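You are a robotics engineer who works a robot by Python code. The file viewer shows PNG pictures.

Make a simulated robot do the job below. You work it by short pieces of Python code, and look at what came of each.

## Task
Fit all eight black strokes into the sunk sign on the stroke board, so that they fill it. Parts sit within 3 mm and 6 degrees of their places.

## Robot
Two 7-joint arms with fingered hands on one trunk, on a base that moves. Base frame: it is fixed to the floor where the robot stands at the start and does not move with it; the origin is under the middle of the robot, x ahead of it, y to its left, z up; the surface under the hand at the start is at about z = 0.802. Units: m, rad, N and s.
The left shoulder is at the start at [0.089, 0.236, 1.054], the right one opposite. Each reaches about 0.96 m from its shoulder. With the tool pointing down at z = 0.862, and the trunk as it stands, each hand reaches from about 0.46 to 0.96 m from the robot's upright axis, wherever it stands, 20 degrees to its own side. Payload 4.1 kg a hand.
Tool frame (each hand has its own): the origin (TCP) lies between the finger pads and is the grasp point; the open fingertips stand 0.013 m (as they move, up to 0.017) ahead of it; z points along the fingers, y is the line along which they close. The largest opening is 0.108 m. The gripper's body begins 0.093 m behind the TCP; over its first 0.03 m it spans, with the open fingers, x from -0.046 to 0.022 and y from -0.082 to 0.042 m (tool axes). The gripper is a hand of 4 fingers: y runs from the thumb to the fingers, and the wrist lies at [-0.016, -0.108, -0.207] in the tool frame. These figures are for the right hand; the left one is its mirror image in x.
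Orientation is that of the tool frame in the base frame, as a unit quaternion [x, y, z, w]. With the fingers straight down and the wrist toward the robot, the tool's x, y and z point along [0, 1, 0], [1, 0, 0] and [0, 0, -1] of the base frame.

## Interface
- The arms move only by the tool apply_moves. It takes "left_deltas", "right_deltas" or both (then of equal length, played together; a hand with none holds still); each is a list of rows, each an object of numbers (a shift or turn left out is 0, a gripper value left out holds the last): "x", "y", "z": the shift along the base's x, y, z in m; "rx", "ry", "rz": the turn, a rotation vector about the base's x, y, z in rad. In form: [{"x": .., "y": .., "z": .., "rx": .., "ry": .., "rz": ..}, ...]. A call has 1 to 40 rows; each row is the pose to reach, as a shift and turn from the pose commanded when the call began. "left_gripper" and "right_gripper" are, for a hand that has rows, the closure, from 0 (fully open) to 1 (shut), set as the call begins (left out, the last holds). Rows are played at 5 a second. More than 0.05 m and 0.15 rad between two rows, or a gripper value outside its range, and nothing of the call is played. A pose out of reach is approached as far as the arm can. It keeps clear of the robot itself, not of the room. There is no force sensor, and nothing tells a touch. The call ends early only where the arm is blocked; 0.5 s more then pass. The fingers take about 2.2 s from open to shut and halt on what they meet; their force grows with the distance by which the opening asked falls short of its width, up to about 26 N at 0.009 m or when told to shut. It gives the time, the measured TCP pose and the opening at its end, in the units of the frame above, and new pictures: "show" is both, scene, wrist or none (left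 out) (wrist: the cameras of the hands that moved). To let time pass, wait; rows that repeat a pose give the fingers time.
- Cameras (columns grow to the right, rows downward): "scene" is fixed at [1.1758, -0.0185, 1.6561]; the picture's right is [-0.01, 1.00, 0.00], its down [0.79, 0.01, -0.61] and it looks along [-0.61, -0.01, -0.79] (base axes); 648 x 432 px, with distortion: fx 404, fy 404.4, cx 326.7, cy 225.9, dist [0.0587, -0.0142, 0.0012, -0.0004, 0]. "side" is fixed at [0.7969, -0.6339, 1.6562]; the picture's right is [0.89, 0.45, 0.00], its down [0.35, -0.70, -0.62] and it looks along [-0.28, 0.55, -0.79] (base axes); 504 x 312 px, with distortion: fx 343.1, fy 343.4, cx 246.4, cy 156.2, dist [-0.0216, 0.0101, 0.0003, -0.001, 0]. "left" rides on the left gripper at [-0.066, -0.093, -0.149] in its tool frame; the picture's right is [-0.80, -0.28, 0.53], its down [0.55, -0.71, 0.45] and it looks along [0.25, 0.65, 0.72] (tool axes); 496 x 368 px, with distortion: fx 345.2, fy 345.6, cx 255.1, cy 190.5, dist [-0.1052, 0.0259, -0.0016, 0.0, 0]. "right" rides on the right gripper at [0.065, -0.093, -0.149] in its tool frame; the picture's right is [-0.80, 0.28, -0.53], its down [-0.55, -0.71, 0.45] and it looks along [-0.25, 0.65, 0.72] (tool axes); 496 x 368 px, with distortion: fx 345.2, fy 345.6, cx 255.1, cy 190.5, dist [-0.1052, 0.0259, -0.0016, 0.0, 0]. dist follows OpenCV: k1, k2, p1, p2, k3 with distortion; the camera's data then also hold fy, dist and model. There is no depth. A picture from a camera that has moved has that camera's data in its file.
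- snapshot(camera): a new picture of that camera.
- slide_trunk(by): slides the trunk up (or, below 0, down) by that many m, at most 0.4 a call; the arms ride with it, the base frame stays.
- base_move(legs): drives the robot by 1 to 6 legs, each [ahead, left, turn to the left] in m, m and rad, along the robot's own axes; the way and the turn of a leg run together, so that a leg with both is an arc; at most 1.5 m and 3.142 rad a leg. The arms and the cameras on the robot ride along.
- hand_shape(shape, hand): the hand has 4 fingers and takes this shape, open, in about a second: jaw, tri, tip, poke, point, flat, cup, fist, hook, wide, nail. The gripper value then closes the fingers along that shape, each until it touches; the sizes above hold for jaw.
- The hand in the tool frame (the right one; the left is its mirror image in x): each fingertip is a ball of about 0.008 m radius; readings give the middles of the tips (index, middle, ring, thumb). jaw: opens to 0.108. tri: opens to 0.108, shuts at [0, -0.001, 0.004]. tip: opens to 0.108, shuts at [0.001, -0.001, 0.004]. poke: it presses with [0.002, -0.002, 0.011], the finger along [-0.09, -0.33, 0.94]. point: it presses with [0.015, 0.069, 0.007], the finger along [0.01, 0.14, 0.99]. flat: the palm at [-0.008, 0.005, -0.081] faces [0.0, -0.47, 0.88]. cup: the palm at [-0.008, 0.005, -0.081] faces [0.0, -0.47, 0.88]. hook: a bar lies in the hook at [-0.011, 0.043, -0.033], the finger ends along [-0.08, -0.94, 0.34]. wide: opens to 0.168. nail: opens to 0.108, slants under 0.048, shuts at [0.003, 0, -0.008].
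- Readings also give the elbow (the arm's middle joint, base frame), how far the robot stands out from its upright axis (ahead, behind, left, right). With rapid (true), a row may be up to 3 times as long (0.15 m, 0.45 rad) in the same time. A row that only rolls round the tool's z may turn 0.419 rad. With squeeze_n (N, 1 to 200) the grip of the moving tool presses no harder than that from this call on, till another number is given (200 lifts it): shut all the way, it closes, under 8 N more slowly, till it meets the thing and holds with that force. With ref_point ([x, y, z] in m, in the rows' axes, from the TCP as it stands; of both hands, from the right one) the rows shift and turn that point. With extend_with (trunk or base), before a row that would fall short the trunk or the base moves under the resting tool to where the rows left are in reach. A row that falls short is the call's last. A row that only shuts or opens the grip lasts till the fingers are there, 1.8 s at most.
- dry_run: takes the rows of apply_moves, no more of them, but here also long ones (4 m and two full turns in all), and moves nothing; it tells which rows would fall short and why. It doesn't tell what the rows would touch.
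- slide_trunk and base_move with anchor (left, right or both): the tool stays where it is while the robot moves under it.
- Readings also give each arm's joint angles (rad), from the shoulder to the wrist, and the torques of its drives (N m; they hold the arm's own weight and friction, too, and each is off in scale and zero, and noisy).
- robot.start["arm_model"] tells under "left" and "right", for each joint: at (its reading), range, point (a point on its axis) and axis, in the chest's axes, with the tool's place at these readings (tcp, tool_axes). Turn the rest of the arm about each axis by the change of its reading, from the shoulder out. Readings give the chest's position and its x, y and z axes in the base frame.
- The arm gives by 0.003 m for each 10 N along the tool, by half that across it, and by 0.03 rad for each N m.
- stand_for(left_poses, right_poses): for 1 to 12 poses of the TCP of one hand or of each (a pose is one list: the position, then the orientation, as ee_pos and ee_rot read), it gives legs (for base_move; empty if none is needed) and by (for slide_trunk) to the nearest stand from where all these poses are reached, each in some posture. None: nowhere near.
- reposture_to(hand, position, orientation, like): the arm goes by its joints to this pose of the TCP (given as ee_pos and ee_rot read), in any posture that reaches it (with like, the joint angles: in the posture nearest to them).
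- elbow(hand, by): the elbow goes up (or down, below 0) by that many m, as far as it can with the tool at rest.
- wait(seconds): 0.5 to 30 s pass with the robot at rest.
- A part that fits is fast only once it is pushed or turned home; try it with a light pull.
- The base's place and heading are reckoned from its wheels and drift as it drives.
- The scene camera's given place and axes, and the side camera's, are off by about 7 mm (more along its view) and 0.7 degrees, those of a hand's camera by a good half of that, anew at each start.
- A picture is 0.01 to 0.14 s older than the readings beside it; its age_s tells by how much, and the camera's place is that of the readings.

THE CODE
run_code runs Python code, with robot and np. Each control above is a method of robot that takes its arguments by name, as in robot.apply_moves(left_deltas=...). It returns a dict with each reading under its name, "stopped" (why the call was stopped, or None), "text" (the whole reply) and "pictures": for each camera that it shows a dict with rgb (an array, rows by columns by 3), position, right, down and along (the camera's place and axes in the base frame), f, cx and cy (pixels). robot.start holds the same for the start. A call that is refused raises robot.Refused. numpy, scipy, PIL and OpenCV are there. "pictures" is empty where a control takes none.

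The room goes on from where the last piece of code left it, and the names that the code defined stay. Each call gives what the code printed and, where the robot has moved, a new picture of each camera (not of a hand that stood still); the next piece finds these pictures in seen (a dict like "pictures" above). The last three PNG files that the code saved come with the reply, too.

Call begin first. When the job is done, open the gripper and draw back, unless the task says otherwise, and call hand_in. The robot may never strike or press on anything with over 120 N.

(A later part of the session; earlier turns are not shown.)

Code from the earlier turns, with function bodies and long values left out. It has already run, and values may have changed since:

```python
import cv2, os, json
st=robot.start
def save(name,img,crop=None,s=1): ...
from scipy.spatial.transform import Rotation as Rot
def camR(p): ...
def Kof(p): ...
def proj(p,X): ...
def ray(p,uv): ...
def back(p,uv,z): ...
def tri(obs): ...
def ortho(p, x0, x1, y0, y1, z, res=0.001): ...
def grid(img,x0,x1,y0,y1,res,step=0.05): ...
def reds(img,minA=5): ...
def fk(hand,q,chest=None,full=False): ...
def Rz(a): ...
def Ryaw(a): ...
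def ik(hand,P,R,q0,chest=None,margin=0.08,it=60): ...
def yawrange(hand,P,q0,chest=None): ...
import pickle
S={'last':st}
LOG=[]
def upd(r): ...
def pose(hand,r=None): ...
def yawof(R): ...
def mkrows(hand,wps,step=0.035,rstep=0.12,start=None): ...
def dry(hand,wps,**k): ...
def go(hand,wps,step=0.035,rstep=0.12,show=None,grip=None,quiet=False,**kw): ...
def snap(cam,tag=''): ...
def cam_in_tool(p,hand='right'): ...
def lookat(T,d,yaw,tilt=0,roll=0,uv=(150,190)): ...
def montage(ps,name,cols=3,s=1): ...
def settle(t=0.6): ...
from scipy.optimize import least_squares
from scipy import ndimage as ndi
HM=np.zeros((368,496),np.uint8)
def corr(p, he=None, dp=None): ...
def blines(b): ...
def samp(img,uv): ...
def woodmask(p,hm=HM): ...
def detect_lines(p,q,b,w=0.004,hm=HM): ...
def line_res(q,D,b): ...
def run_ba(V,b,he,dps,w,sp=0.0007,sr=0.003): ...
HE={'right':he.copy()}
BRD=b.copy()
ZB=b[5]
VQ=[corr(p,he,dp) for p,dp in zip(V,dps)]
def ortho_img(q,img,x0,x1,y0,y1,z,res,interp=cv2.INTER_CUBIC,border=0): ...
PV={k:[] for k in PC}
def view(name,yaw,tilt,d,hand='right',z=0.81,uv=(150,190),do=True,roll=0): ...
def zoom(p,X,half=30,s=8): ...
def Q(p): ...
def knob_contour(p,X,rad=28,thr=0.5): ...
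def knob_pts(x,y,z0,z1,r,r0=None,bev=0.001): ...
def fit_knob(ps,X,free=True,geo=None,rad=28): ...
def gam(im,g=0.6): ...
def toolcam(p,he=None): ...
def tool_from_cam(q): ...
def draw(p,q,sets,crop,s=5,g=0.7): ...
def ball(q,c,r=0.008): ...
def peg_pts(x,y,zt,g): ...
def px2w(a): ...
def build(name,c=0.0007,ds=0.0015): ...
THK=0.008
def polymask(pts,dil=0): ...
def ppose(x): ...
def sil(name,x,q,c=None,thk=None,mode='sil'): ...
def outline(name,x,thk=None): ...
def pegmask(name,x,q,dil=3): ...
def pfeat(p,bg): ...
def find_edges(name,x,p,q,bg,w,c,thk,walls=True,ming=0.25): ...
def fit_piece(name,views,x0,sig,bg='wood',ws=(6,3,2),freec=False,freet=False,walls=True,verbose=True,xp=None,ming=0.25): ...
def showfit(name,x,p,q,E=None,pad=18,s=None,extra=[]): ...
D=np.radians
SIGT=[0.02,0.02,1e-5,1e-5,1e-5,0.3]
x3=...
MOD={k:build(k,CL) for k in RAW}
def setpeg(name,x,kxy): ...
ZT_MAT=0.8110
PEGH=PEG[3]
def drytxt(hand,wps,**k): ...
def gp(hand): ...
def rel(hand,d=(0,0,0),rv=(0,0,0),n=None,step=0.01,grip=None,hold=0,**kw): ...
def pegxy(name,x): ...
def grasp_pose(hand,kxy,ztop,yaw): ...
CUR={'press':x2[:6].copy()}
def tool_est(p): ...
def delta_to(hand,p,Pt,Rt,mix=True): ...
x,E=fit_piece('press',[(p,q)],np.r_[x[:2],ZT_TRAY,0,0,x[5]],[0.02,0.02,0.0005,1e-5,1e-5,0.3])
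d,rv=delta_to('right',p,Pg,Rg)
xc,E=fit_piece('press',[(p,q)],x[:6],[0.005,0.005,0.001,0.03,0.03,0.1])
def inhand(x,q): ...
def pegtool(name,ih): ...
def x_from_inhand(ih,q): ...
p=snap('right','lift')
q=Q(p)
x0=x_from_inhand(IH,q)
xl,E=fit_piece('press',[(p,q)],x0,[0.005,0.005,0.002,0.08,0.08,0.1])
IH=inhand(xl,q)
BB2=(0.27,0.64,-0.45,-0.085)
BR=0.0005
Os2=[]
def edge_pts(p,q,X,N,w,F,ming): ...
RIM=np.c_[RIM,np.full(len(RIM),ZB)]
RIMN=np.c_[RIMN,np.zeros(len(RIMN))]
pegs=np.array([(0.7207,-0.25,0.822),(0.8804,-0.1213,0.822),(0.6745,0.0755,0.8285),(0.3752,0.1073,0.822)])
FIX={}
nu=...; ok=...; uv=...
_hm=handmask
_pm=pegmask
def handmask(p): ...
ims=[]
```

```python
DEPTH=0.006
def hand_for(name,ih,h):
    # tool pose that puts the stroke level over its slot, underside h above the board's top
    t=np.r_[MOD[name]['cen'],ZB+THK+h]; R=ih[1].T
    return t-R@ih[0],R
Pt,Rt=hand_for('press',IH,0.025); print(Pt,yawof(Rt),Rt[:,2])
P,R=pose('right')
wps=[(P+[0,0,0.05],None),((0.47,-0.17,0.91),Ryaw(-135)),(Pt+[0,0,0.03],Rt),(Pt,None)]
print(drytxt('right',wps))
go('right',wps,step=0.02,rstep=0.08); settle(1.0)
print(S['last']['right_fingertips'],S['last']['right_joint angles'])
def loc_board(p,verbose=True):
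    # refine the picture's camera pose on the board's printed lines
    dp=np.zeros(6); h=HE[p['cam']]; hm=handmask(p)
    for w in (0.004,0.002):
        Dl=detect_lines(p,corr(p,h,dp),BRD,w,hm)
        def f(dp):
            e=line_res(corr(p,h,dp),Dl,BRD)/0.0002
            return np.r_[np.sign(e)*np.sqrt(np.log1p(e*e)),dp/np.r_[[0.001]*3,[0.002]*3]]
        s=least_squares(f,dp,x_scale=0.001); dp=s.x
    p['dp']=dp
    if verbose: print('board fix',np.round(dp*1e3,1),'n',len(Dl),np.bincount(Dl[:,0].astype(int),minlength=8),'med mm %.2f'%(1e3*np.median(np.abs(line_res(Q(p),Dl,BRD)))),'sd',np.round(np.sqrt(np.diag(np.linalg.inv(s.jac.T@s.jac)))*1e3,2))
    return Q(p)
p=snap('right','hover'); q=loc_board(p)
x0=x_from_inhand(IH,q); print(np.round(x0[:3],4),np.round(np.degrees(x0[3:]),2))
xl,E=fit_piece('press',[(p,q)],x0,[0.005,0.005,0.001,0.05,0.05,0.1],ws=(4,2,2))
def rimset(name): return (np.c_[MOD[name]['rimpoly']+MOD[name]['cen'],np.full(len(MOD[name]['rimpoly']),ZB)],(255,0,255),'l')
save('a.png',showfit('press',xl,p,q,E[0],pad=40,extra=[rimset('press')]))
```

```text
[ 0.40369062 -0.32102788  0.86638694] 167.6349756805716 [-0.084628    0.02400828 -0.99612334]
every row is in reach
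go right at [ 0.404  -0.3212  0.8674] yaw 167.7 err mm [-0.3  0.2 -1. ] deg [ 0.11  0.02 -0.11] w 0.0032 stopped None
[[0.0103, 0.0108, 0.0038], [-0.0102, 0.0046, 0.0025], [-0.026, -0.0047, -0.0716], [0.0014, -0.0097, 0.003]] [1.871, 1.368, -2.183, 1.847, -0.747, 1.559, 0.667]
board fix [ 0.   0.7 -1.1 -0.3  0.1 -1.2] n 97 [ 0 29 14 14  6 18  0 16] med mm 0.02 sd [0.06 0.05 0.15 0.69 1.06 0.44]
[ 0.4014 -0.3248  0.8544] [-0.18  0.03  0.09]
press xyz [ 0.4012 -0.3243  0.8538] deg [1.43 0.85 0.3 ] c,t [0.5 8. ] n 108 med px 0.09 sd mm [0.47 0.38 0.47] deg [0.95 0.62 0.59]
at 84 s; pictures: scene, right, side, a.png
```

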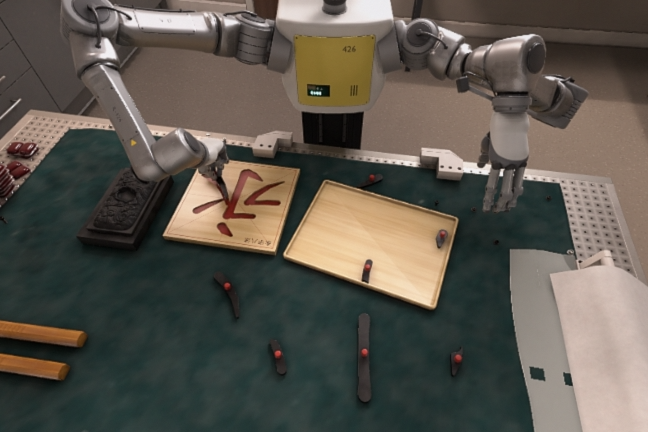

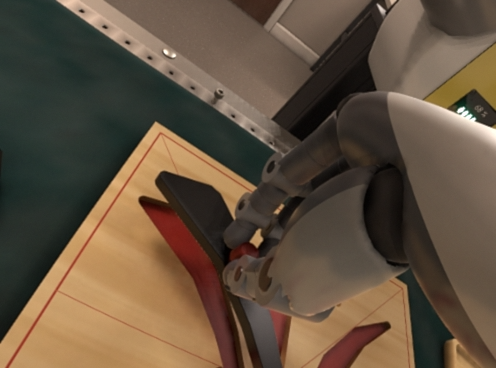

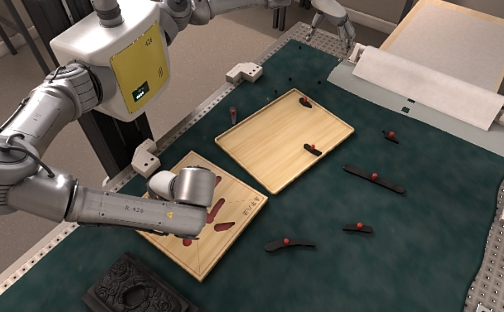

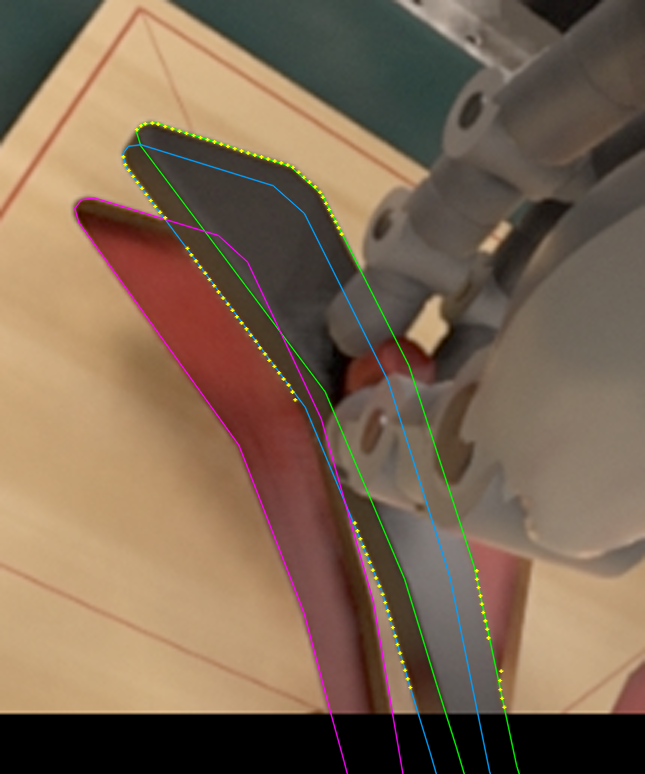

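```python
def pegmask(name,x,q,dil=3):
    if q['cam'] in('scene','side'): return np.zeros(q['rgb'].shape[:2],np.uint8)
    return _pm(name,x,q,dil)
settle(3.0); p2=snap('right','hover'); q2=loc_board(p2)
xl2,E=fit_piece('press',[(p2,q2)],xl[:6],[0.005,0.005,0.001,0.05,0.05,0.1],ws=(4,2,2),xp=x0)
print(S['last']['right_fingertips'])
ps=snap('scene'); a,bm=outline('press',xl2); uvr=proj(Q(ps),a)
save('a.png',draw(ps,Q(ps),[(a,(0,255,0),'l'),(bm,(0,160,255),'l')],np.r_[uvr.min(0)-15,uvr.max(0)+15].astype(int),12))
save('b.png',draw(ps,Q(ps),[],np.r_[uvr.min(0)-15,uvr.max(0)+15].astype(int),12))
```

```text
board fix [ 0.   0.7 -1.1 -0.4 -0.  -1.3] n 97 [ 0 29 14 14  6 18  0 16] med mm 0.02 sd [0.06 0.05 0.15 0.7  1.06 0.44]
press xyz [ 0.4013 -0.3242  0.854 ] deg [ 1.41  0.37 -0.56] c,t [0.5 8. ] n 103 med px 0.08 sd mm [0.47 0.39 0.53] deg [0.91 0.64 0.59]
[[0.0089, 0.0107, 0.0043], [-0.0102, 0.0046, 0.0025], [-0.026, -0.0047, -0.0716], [0.0014, -0.0097, 0.003]]
at 87 s; pictures: scene, side, a.png, b.png
```

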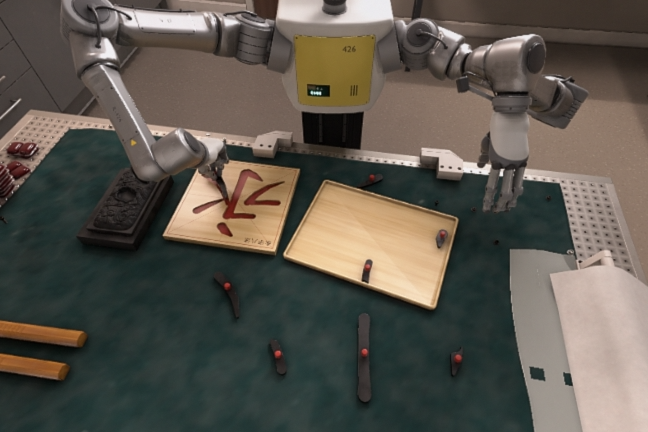

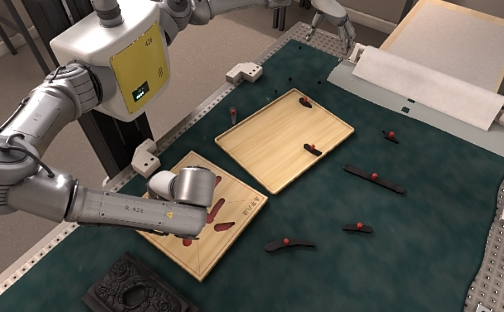

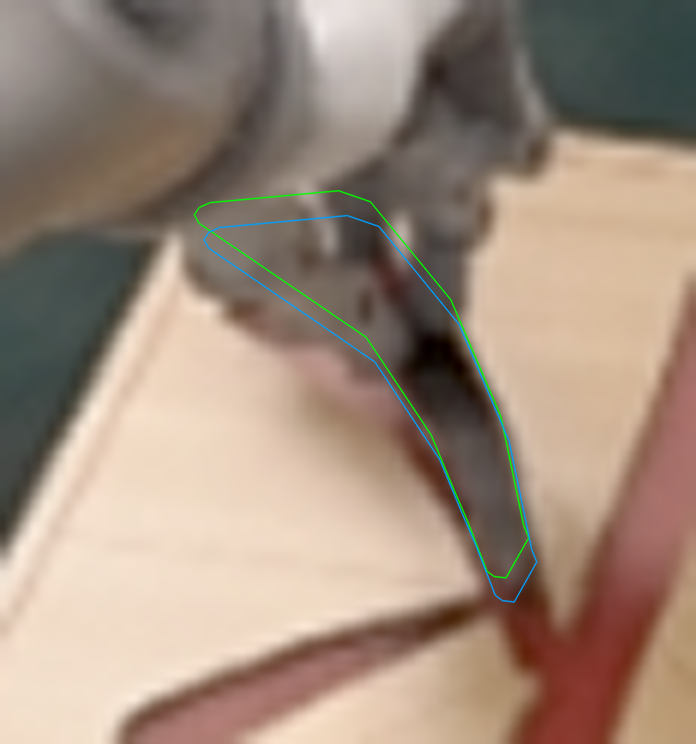

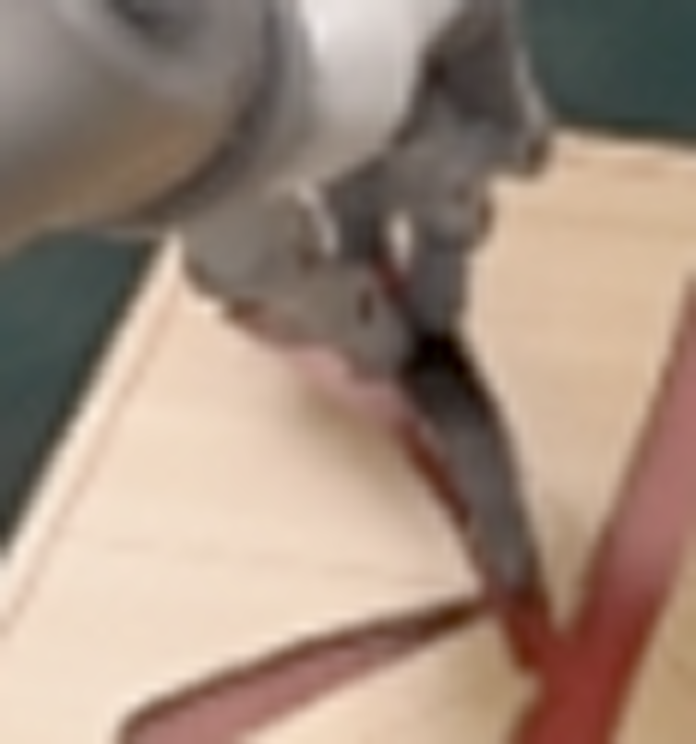

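```python
pl=[pp for pp in LOG if pp['tag']=='lift'][-1]
def anag(a,b,crop=(140,150,320,368),s=4):
    A=a['rgb'][...,0]; B_=b['rgb'][...,0]
    im=np.stack([A,B_,B_],-1)[crop[1]:crop[3],crop[0]:crop[2]]
    return cv2.resize(gam(im),None,fx=s,fy=s,interpolation=cv2.INTER_CUBIC)
montage([anag(p,p2),anag(pl,p2)],'a.png',cols=2)
```

```text
at 87 s; pictures: a.png
```

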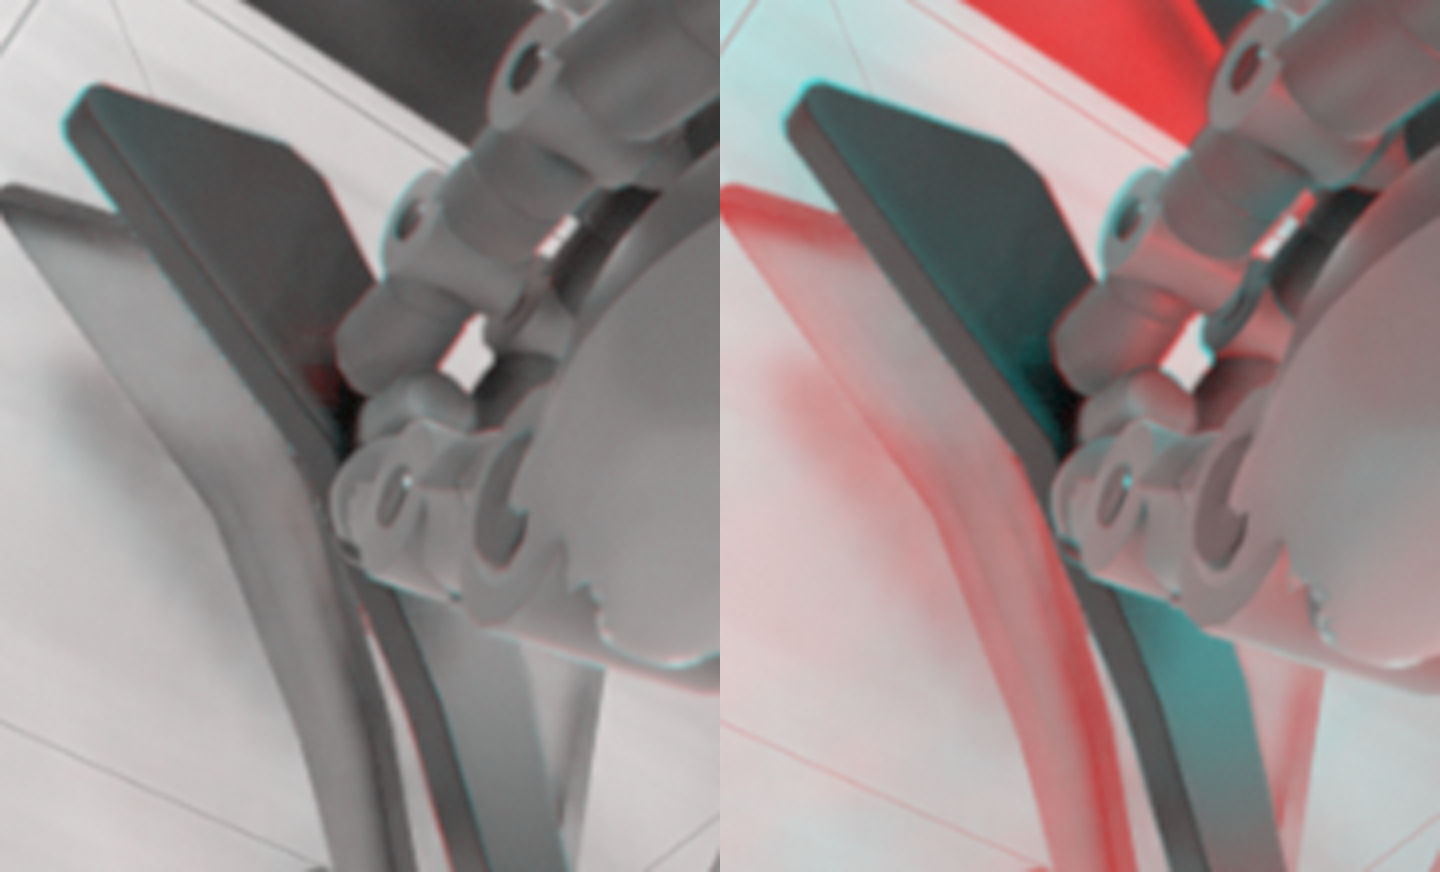

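```python
def step_to(hand,name,x,q,h,gain_t=1.0,gain_tilt=0.7,gain_yaw=1.0,off=(0,0),step=0.005,first_xy=False):
    # move the stroke (pose x) toward level pose over its slot, underside h above the top
    P,R=tool_from_cam(q); t=np.array(x[:3]); tt=np.r_[MOD[name]['cen']+off,ZB+THK+h]
    rv=-np.r_[x[3]*gain_tilt,x[4]*gain_tilt,x[5]*gain_yaw]; dt=(tt-t)*[gain_t,gain_t,1]
    d=dt+(Rot.from_rotvec(rv).as_matrix()-np.eye(3))@(P-t)
    print('step mm',np.round(d*1e3,2),'deg',np.round(np.degrees(rv),2))
    return rel(hand,d,rv,step=step)
def report(name,x):
    M=MOD[name]; a,bm=outline(name,x[:6]); off=bm[:,:2]-(M['poly']+M['cen'])
    print('   err mm',np.round((x[:2]-M['cen'])*1e3,2),'yaw %.2f'%np.degrees(x[5]),'tilt',np.round(np.degrees(x[3:5]),2),'underside over top: %.1f..%.1f'%((bm[:,2].min()-ZB)*1e3,(bm[:,2].max()-ZB)*1e3),'worst xy %.2f'%(1e3*np.linalg.norm(off,axis=1).max()))
def measure(name,hand='right',sig=(0.003,0.003,0.001,0.03,0.03,0.05),ws=(4,2,2),tag='srv',fn='a.png',ih=None,keep=True):
    global IH
    p=snap(hand,tag); q=loc_board(p); x0=x_from_inhand(IH if ih is None else ih,q)
    x,E=fit_piece(name,[(p,q)],x0,list(sig),ws=ws); report(name,x)
    if keep: IH=inhand(x,q)
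    if fn: save(fn,showfit(name,x,p,q,E[0],pad=25,extra=[rimset(name)]))
    return x,p,q
step_to('right','press',xl2,q2,0.0035); settle(0.8)
x,p,q=measure('press')
```

```text
step mm [ -1.79  -0.88 -22.83] deg [-0.99 -0.26  0.56]
board fix [0.3 0.2 0.6 0.  1.2 1. ] n 88 [ 0 28 13  8  9 14  0 16] med mm 0.02 sd [0.06 0.04 0.15 0.77 1.14 0.51]
press xyz [ 0.3993 -0.3253  0.8318] deg [ 0.06  0.44 -0.1 ] c,t [0.5 8. ] n 60 med px 0.10 sd mm [0.85 0.5  0.77] deg [1.22 0.76 0.84]
   err mm [-0.34  0.11] yaw -0.10 tilt [0.06 0.44] underside over top: 3.6..4.4 worst xy 0.52
at 89 s; pictures: scene, right, side, a.png
```

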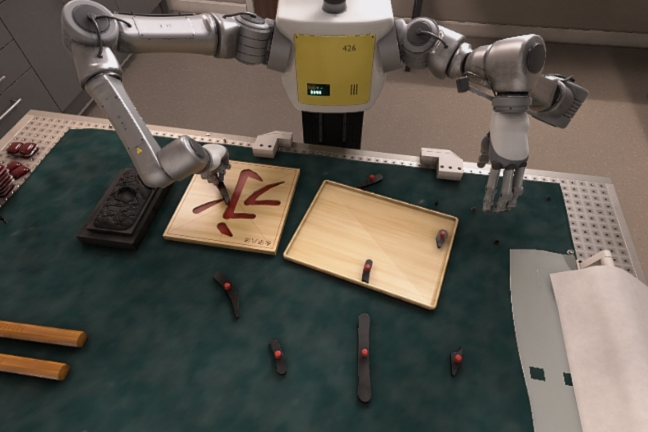

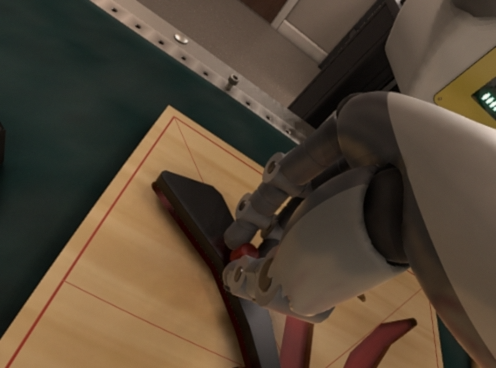

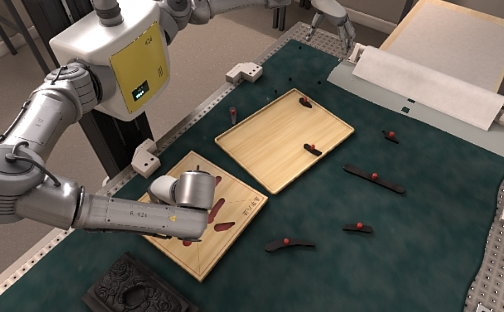

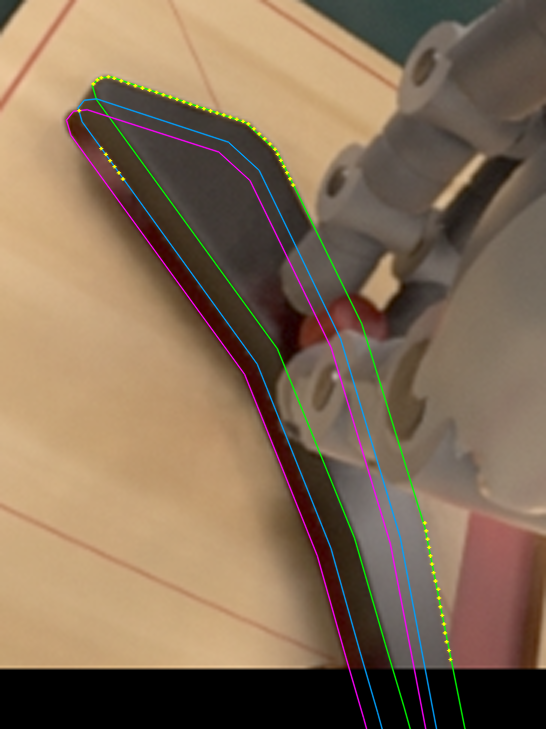

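```python
IH0=IH
step_to('right','press',x,q,0.0015,gain_tilt=0.3); rel('right',[0,0,-0.0035],n=4); settle(0.6)
x,p,q=measure('press'); print(np.round((IH[0]-IH0[0])*1e3,2),np.round(np.degrees(Rot.from_matrix(IH[1]@IH0[1].T).as_rotvec()),2),S['last']['right_fingertips'])
```

```text
step mm [ 0.3  -0.1  -2.58] deg [-0.02 -0.13  0.1 ]
board fix [ 0.2 -0.7  0.8 -0.  -0.1  1.4] n 79 [ 0 21 13  4 12 12  0 17] med mm 0.01 sd [0.06 0.05 0.14 0.77 1.03 0.58]
press xyz [ 0.4006 -0.3236  0.8254] deg [ 2.98 -2.   -3.06] c,t [0.5 8. ] n 98 med px 0.17 sd mm [0.73 0.51 0.73] deg [0.94 1.07 0.6 ]
   err mm [0.92 1.74] yaw -3.06 tilt [ 2.98 -2.  ] underside over top: -6.3..2.2 worst xy 4.71
[-2.18 -0.56  0.05] [ 1.64 -3.59  2.72] [[0.0086, 0.0109, 0.0054], [-0.0104, 0.0048, 0.0037], [-0.026, -0.0047, -0.0716], [0.0014, -0.0086, 0.0036]]
at 92 s; pictures: scene, right, side, a.png
```

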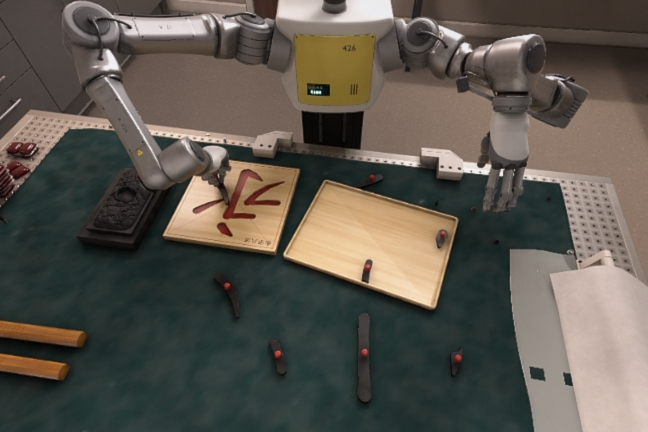

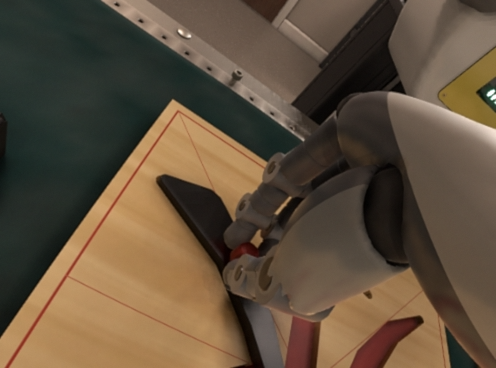

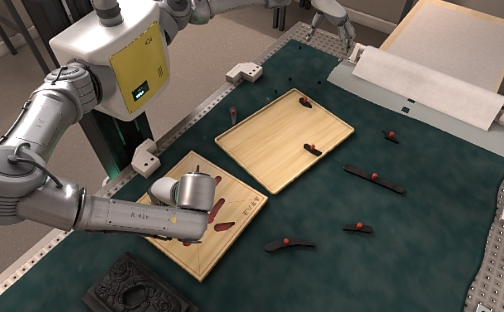

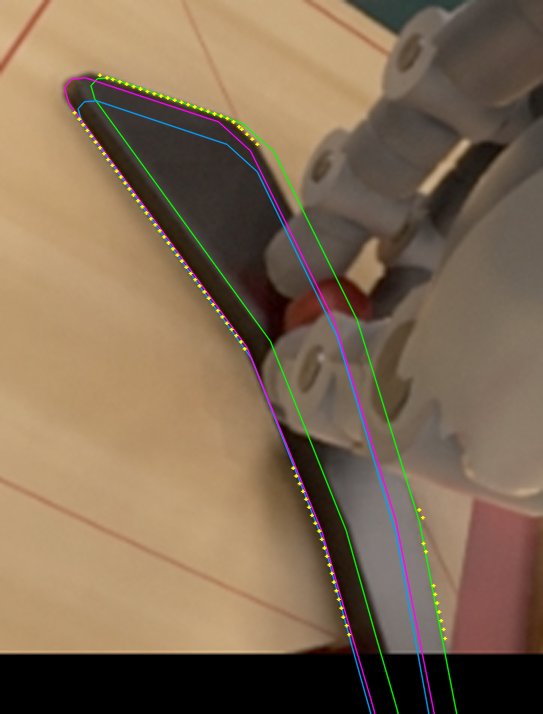

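```python
def find_top(name,x,p,q,w,ming=0.12,walls=True,nearedge=True):
    top,n,dn=sil(name,x,q); near=((q['position']-top)*n).sum(1)>0
    uv=proj(q,top); tn=np.cross(n,dn/np.linalg.norm(dn)); tu=proj(q,top+tn*1e-4)-uv; tu/=np.linalg.norm(tu,axis=1,keepdims=True)+1e-12
    nu=np.c_[-tu[:,1],tu[:,0]]; nu*=np.sign(((proj(q,top+n*1e-4)-uv)*nu).sum(1))[:,None]
    o=np.arange(-w-1,w+1.01,0.25); G=uv[:,None]+nu[:,None]*o[None,:,None]
    f=p['rgb'].astype(np.float32)
    sm=lambda F:(samp(F,G)+samp(F,G+tu[:,None])+samp(F,G-tu[:,None]))/3
    pr=np.where(near[:,None],-sm(f[...,2])/25.,sm(f[...,0])/40.)
    occ=samp((handmask(p)|pegmask(name,x,q)).astype(np.float32),G)
    g=ndi.gaussian_filter1d(np.nan_to_num(pr),2.0,order=1,axis=1,mode='nearest')*4
    k=4+np.argmax(g[:,4:-4],1); i=np.arange(len(k)); gm=g[i,k]
    off=o[k]+0.25*0.5*(g[i,k-1]-g[i,k+1])/(g[i,k-1]-2*gm+g[i,k+1]-1e-9)
    ok=(~np.isnan(pr).any(1))&(np.nan_to_num(occ,nan=1).max(1)<0.5)&(gm>np.where(near,ming,0.3))&(k>4)&(k<len(o)-5)
    if walls: ok&=MOD[name]['wall']
    if not nearedge: ok&=~near
    idx=np.where(ok)[0]
    return idx,np.zeros(len(idx),bool),(uv+nu*off[:,None])[idx],nu[idx]
_fe=find_edges
def find_edges(name,x,p,q,bg,w,c,thk,walls=True,ming=0.25):
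    if bg=='top': return find_top(name,x,p,q,w,walls=walls)
    if bg=='far': return find_top(name,x,p,q,w,walls=walls,nearedge=False)
    if bg=='both':
        a=_fe(name,x,p,q,'wood',w,c,thk,walls,ming); b_=find_top(name,x,p,q,min(w,2),walls=walls); top,n,dn=sil(name,x,q); nr=(((q['position']-top)*n).sum(1)>0)[b_[0]]
        return tuple(np.concatenate([u,v[nr]]) for u,v in zip(a,b_))
    return _fe(name,x,p,q,bg,w,c,thk,walls,ming)
x0=x_from_inhand(IH0,q); report('press',x0)
x,E=fit_piece('press',[(p,q)],np.r_[MOD['press']['cen'],x0[2],0,0,0],[0.001,0.001,0.003,0.06,0.06,0.01],bg='top',ws=(6,4,2,2)); report('press',x)
im=showfit('press',x,p,q,E[0],pad=25,extra=[rimset('press')])
montage([im,draw(p,q,[],(135,150,310,368),4,0.5)],'a.png',cols=2)
```

```text
err mm [-0.07 -0.27] yaw -0.10 tilt [0.07 0.42] underside over top: -2.6..-1.8 worst xy 0.40
press xyz [ 0.3992 -0.3245  0.8243] deg [ 0.17 -2.93 -0.27] c,t [0.5 8. ] n 104 med px 0.06 sd mm [0.56 0.33 0.64] deg [0.57 0.45 0.39]
   err mm [-0.48  0.88] yaw -0.27 tilt [ 0.17 -2.93] underside over top: -5.7..0.6 worst xy 1.13
at 92 s; pictures: a.png
```

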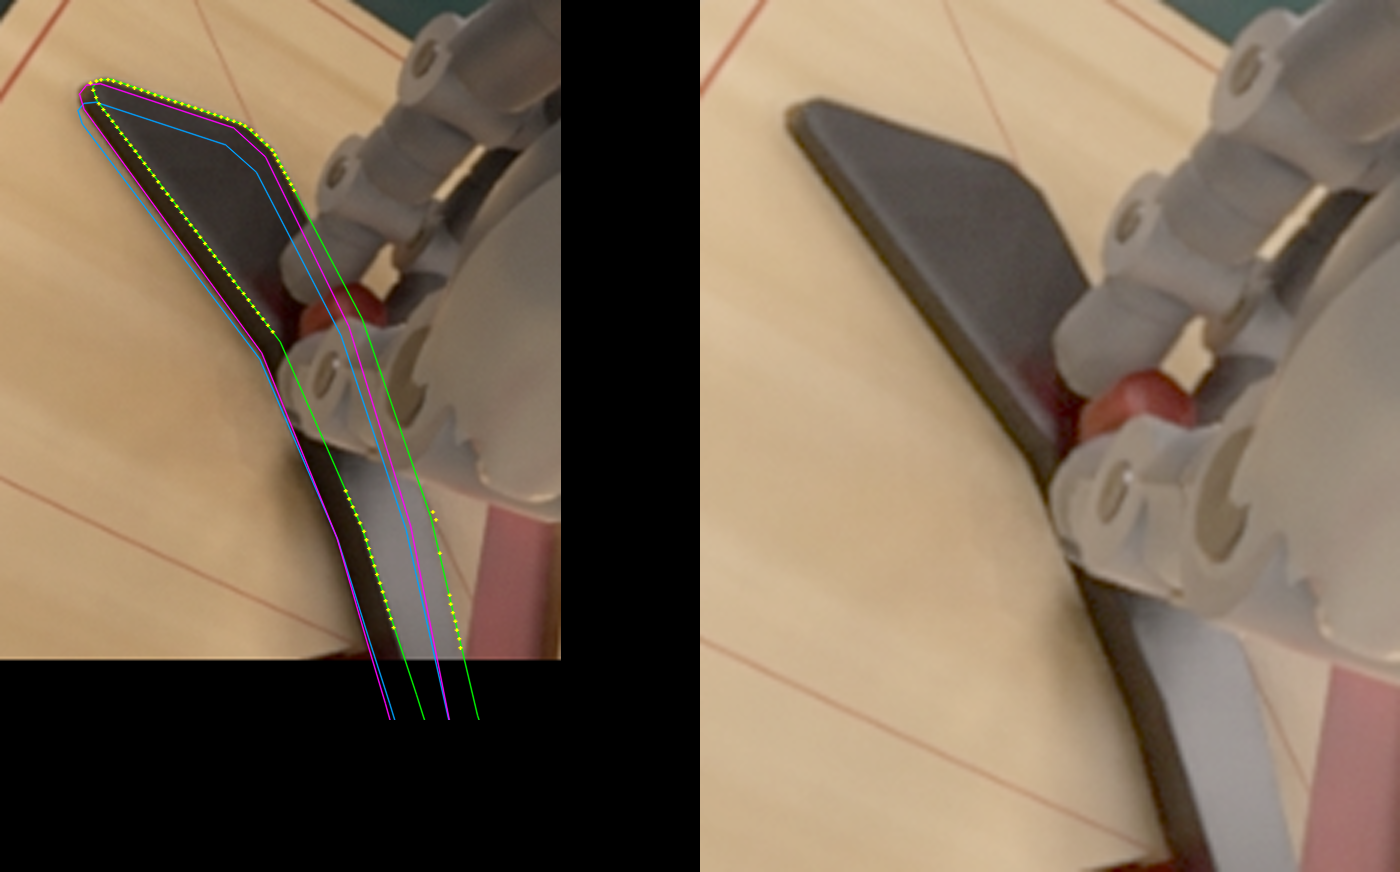

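```python
def meas_in(name,hand='right',x0=None,fn='a.png',bg='top',sig=(0.0007,0.0007,0.003,0.05,0.05,0.008),ws=(5,3,2,2),tag='in'):
    p=snap(hand,tag); q=loc_board(p,False)
    if x0 is None: x0=np.r_[MOD[name]['cen'],ZB+0.004,0,0,0]
    xp=np.r_[MOD[name]['cen'],x0[2],0,0,0]
    x,E=fit_piece(name,[(p,q)],x0[:6],list(sig),bg=bg,ws=ws,xp=xp); report(name,x)
    P,R=tool_from_cam(q); print('   tool',np.round(P,4),'yaw %.2f'%yawof(R),S['last'][hand+'_fingertips'])
    if fn:
        im=showfit(name,x,p,q,E[0],pad=25,extra=[rimset(name)])
        a,bm=outline(name,x[:6]); uv=proj(q,np.r_[a,bm]); lo=np.maximum(np.floor(uv.min(0)-25).astype(int),-20); hi=np.minimum(np.ceil(uv.max(0)+25).astype(int),[516,388])
        montage([im,draw(p,q,[],np.r_[lo,hi],max(2,min(9,int(900/max(hi-lo)))),0.5)],fn,cols=2)
    return x,p,q
print(tool_from_cam(q)[0])
rel('right',[0.0003,-0.0006,-0.0005],[0,0,D(-0.6)],n=3); settle(0.6)
x,p,q=meas_in('press',x0=x)
```

```text
[ 0.40314095 -0.32144401  0.83946611]
press xyz [ 0.3992 -0.3253  0.8241] deg [ 0.56 -2.4  -0.12] c,t [0.5 8. ] n 102 med px 0.06 sd mm [0.48 0.28 0.54] deg [0.53 0.41 0.33]
   err mm [-0.43  0.07] yaw -0.12 tilt [ 0.56 -2.4 ] underside over top: -5.8..-0.1 worst xy 0.29
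   tool [ 0.4029 -0.3225  0.8391] yaw 167.62 [[0.0094, 0.0107, 0.0034], [-0.0104, 0.0048, 0.0037], [-0.026, -0.0047, -0.0716], [0.0016, -0.0104, 0.0025]]
at 93 s; pictures: scene, side, a.png
```

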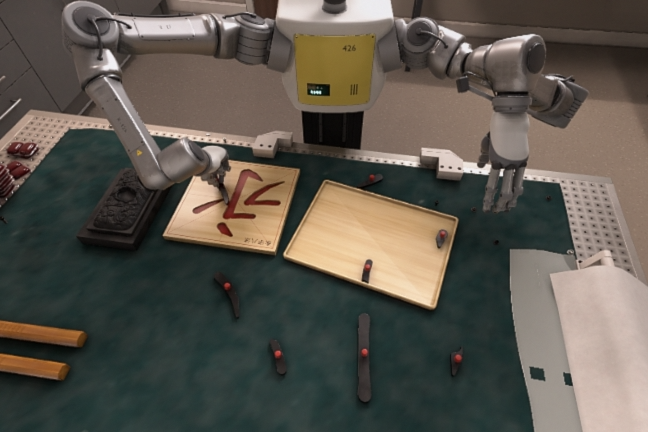

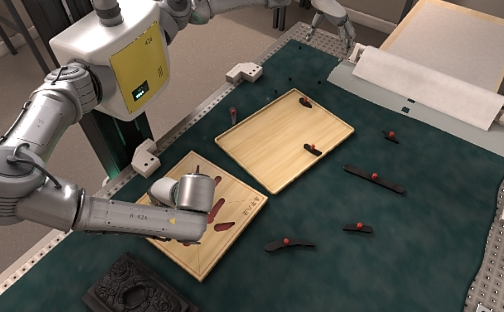

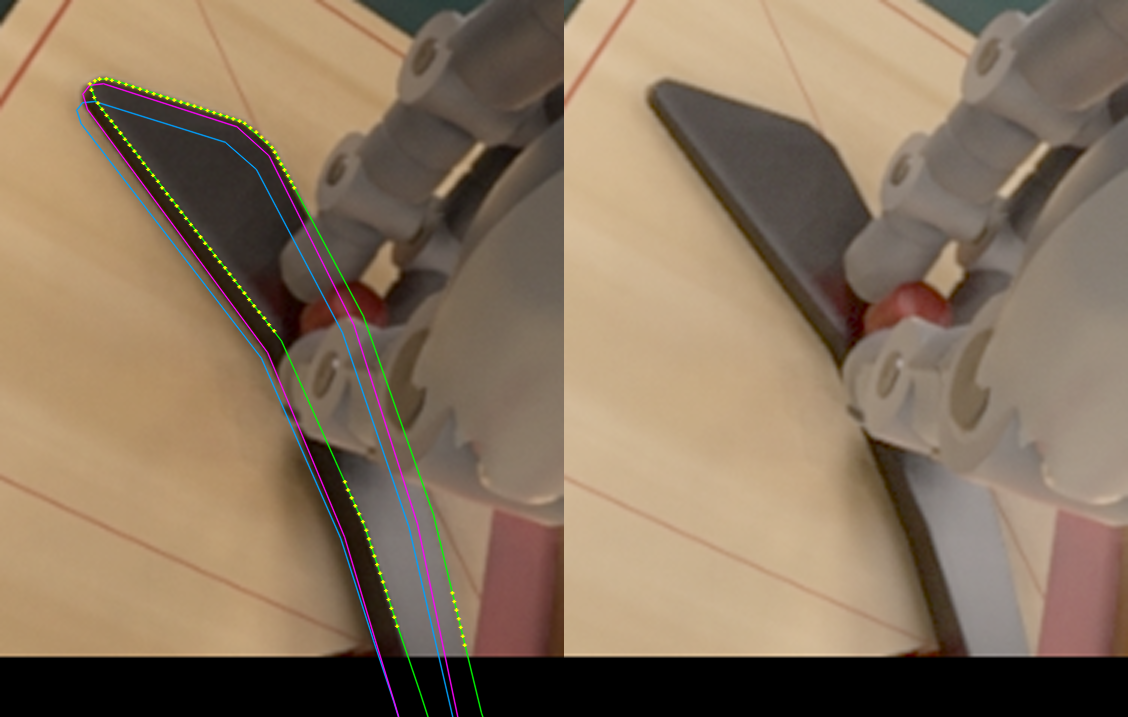

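```python
rel('right',[0,0,-0.002],n=4); settle(0.6)
x,p,q=meas_in('press',x0=x)
```

```text
press xyz [ 0.3994 -0.3255  0.8215] deg [ 0.   -0.63 -0.08] c,t [0.5 8. ] n 109 med px 0.07 sd mm [0.48 0.27 0.5 ] deg [0.53 0.42 0.33]
   err mm [-0.25 -0.09] yaw -0.08 tilt [ 0.   -0.63] underside over top: -6.7..-5.4 worst xy 0.23
   tool [ 0.4037 -0.3225  0.8363] yaw 167.60 [[0.0098, 0.0106, 0.0053], [-0.0104, 0.0048, 0.0037], [-0.026, -0.0047, -0.0716], [0.0008, -0.0093, 0.003]]
at 95 s; pictures: scene, side, a.png
```

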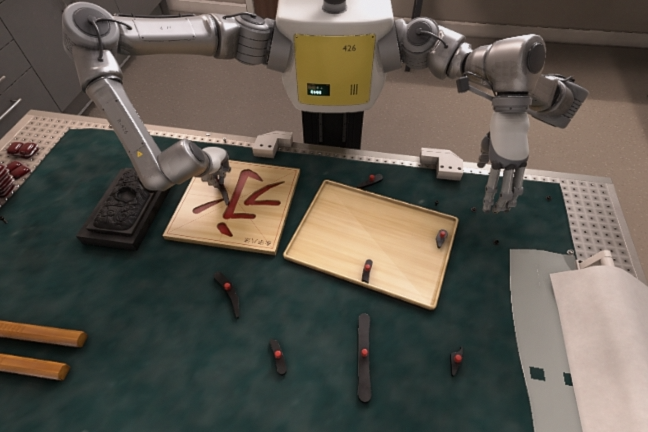

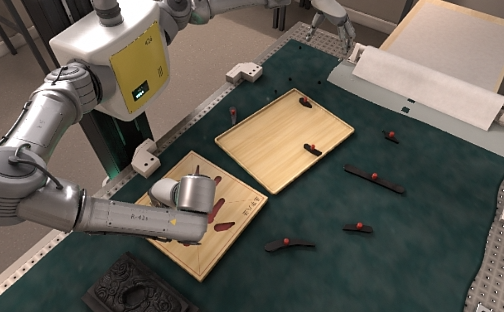

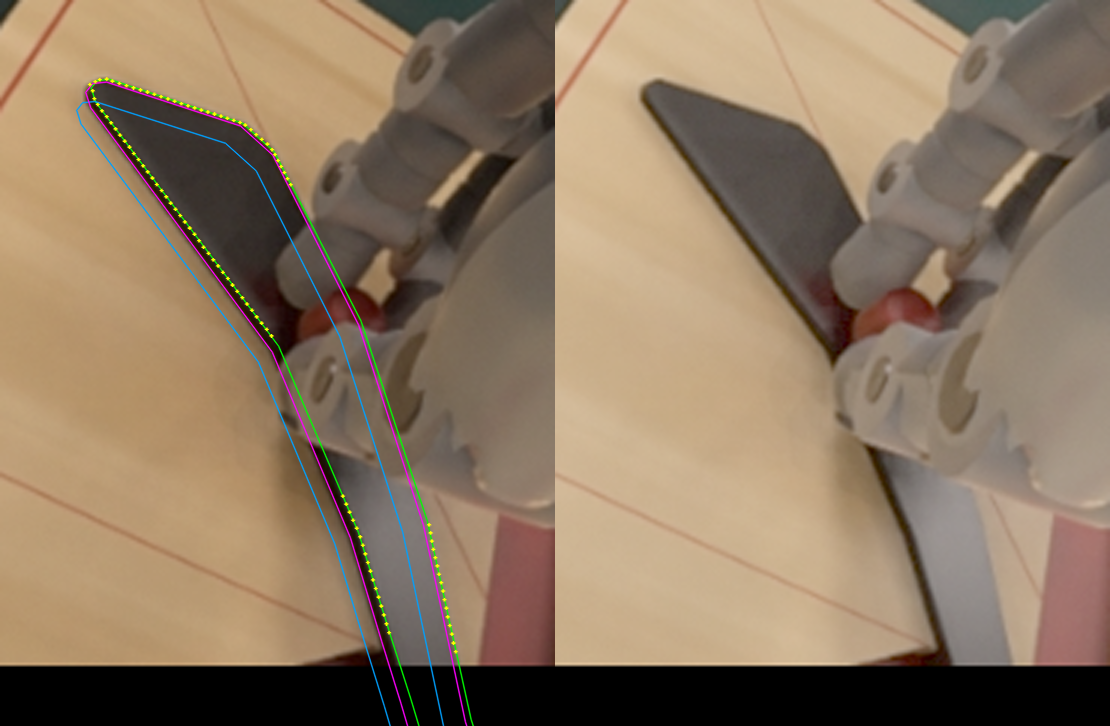

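```python
def release(hand,up=0.045,g=0.72):
    rel(hand,grip=g); settle(0.6); print('open',S['last'][hand+'_gripper_width'],S['last'][hand+'_fingertips'])
    rel(hand,[0,0,0.02],step=0.005); rel(hand,[0,0,up-0.02],step=0.015); settle(0.5)
rel('right',[0,0,-0.0007],n=2)
release('right',0.07)
x,p,q=meas_in('press',x0=x)
```

```text
open 0.031 [[0.0097, 0.0232, 0.0039], [-0.0101, 0.0234, 0.0033], [-0.0268, -0.0081, -0.0596], [-0.0004, -0.0241, 0.0033]]
press xyz [ 0.3991 -0.3256  0.821 ] deg [-1.69 -1.42  0.03] c,t [0.5 8. ] n 135 med px 0.05 sd mm [0.5  0.27 0.77] deg [0.69 0.56 0.34]
   err mm [-0.54 -0.24] yaw 0.03 tilt [-1.69 -1.42] underside over top: -7.4..-5.9 worst xy 0.61
   tool [ 0.4028 -0.3222  0.9061] yaw 167.60 [[0.0097, 0.0232, 0.0039], [-0.0101, 0.0234, 0.0033], [-0.0268, -0.0081, -0.0596], [-0.0004, -0.0241, 0.0033]]
at 101 s; pictures: scene, right, side, a.png
```

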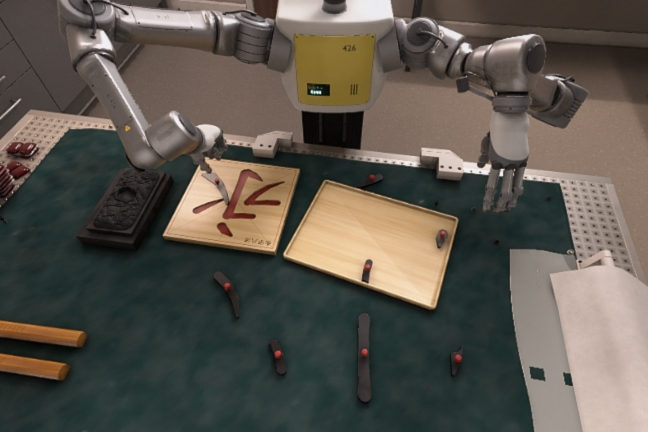

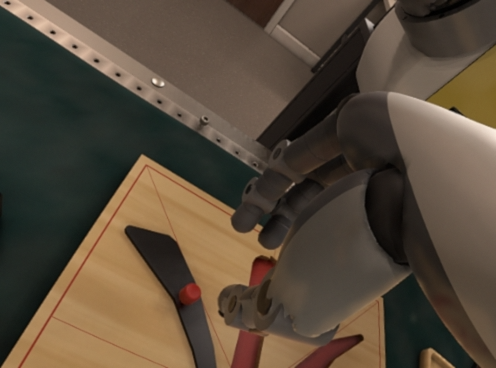

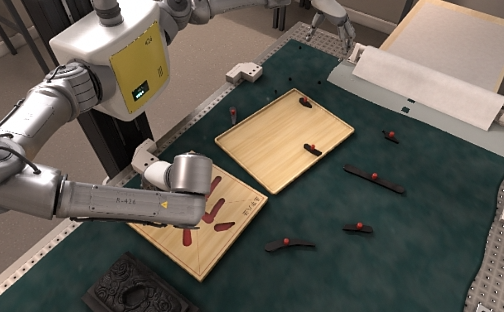

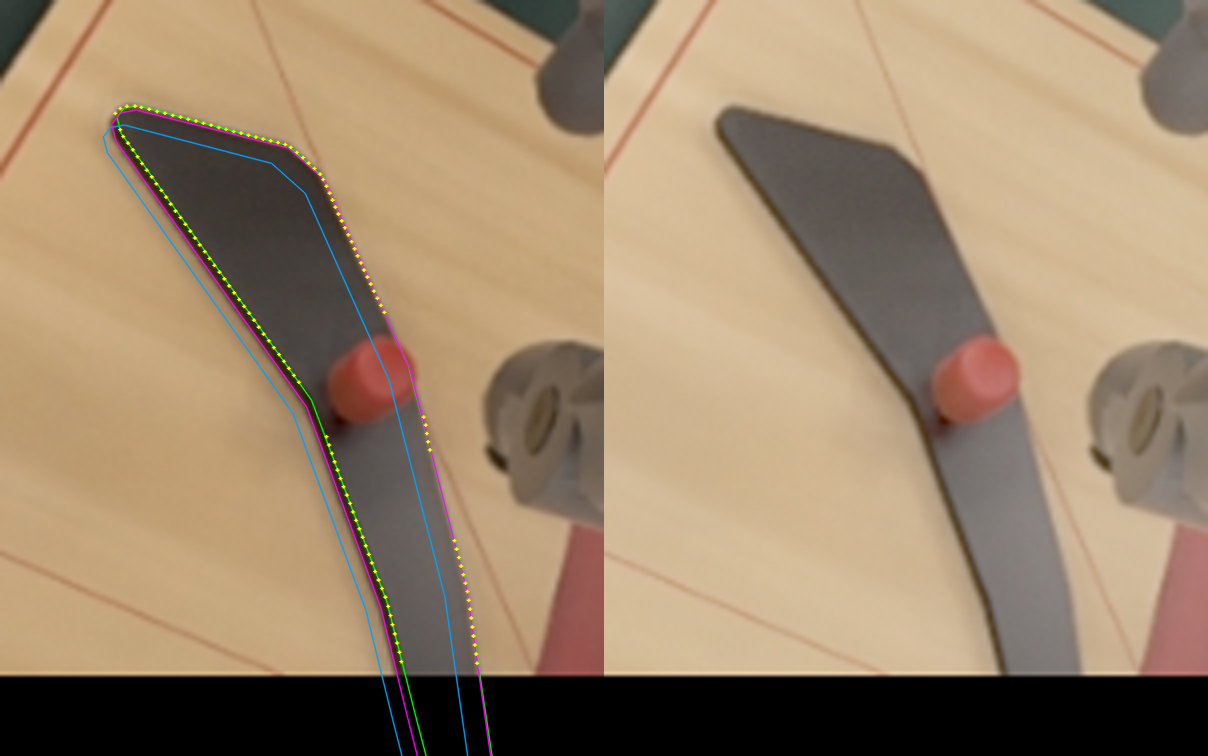

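```python
pickle.dump((LOG,HE,BRD,MOD),open('log.pkl','wb'))
KN={'long':(0.7207,-0.25),'rise':(0.8804,-0.1213),'short':(0.3752,0.1073),'horiz':(0.6745,0.0755)}
ims=[]
for k,th,pp in [('long',-100,PV['long'][0]),('rise',-68,PV['rise'][0]),('short',178,PV['short'][0])]:
    x,E=fit_piece(k,[(pp,Q(pp))],[*KN[k],ZT_MAT,0,0,D(th)],SIGT,bg='mat',ws=(10,6,3,2),ming=0.15); CUR[k]=x[:6]
    kk,_=fit_knob([pp],(*KN[k],0.82),False,(0.817,0.8264,0.0063)); setpeg(k,x,kk); ims.append(showfit(k,x,pp,Q(pp),E[0],s=4))
CUR['horiz']=x3[:6]; pp=PV['horiz'][0]; setpeg('horiz',x3,fit_knob([pp],(*KN['horiz'],0.826),False,(0.8237,0.8331,0.0063))[0])
pp=PV['vert'][0]; kk,_=fit_knob([pp],(0.875,0.058,0.82),False,(0.817,0.8264,0.0063)); print(kk)
for th in (8,188):
    x,E=fit_piece('vert',[(pp,Q(pp))],[*kk,ZT_MAT,0,0,D(th)],SIGT,bg='mat',ws=(8,5,3,2),ming=0.15,walls=False); ims.append(showfit('vert',x,pp,Q(pp),E[0],s=4)); setpeg('vert',x,kk)
montage(ims,'a.png',cols=3)
qn=np.array(S['last']['right_joint angles']); c0=np.array(st['chest position']); Rch=np.array(st['chest axes']).T
for dz in (0,0.1,0.2):
    print('trunk',dz)
    for k in MOD:
        qq=qn.copy(); oks=[]
        for y in range(-180,61,10):
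            q2,ok=ik('right',np.r_[MOD[k]['cen'],0.837],Ryaw(y),qq,(c0+[0,0,dz],Rch),margin=0.1,it=30)
            if ok: qq=q2
            oks.append('#' if ok else '.')
        print('  %6s'%k,''.join(oks[:9]),''.join(oks[9:18]),''.join(oks[18:]))
```

```text
long xyz [ 0.7219 -0.2505  0.811 ] deg [  0.    -0.   -99.32] c,t [0.5 8. ] n 150 med px 0.39 sd mm [0.15 0.1  0.01] deg [0.   0.   0.12]
long peg [ 0.1 -1.2]
rise xyz [ 0.881  -0.1217  0.811 ] deg [  0.     0.   -68.75] c,t [0.5 8. ] n 95 med px 0.39 sd mm [0.19 0.1  0.01] deg [0.   0.   0.22]
rise peg [-0.7 -0.6]
short xyz [0.3757 0.1069 0.811 ] deg [ -0.     0.   180.05] c,t [0.5 8. ] n 108 med px 0.34 sd mm [0.11 0.14 0.01] deg [0.   0.   0.16]
short peg [ 0.1 -0.3]
horiz peg [0.  0.6]
[0.87563506 0.05799207]
vert xyz [0.8762 0.0575 0.811 ] deg [-0.   -0.    6.93] c,t [0.5 8. ] n 210 med px 0.53 sd mm [0.19 0.07 0.01] deg [0.  0.  0.1]
vert peg [-0.5  0.6]
vert xyz [0.8758 0.058  0.811 ] deg [ -0.    -0.   186.78] c,t [0.5 8. ] n 246 med px 0.44 sd mm [0.14 0.06 0.01] deg [0.   0.   0.07]
vert peg [ 0.1 -0. ]
trunk 0
    vert ######### #####.... ..##...
   horiz ######### ######### ####...
    rise ######### ######### ######.
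    long ######### ######... ....##.
    hook ######### ##....... .......
   press ######### ###...... ..#....
   short ######### ######### ###....
     dot ######### ######### ####...
trunk 0.1
    vert ######### ######... .#####.
   horiz ######### ######### #####..
    rise ######### ######### #######
    long ######### #######.. ..#####
    hook ######### ####..... ......#
   press ######### ####..... .###...
   short ######### ######### ####...
     dot ######### ######### ####...
trunk 0.2
    vert ######### ######### #######
   horiz ######### ######### #######
    rise ######### ######### ..#####
    long ######### ######### ...####
    hook ######### #######.. ....###
   press ######### #######.. #######
   short ######### ######### #######
     dot ######### ######### #######
at 101 s; pictures: none, as the robot has not moved
```

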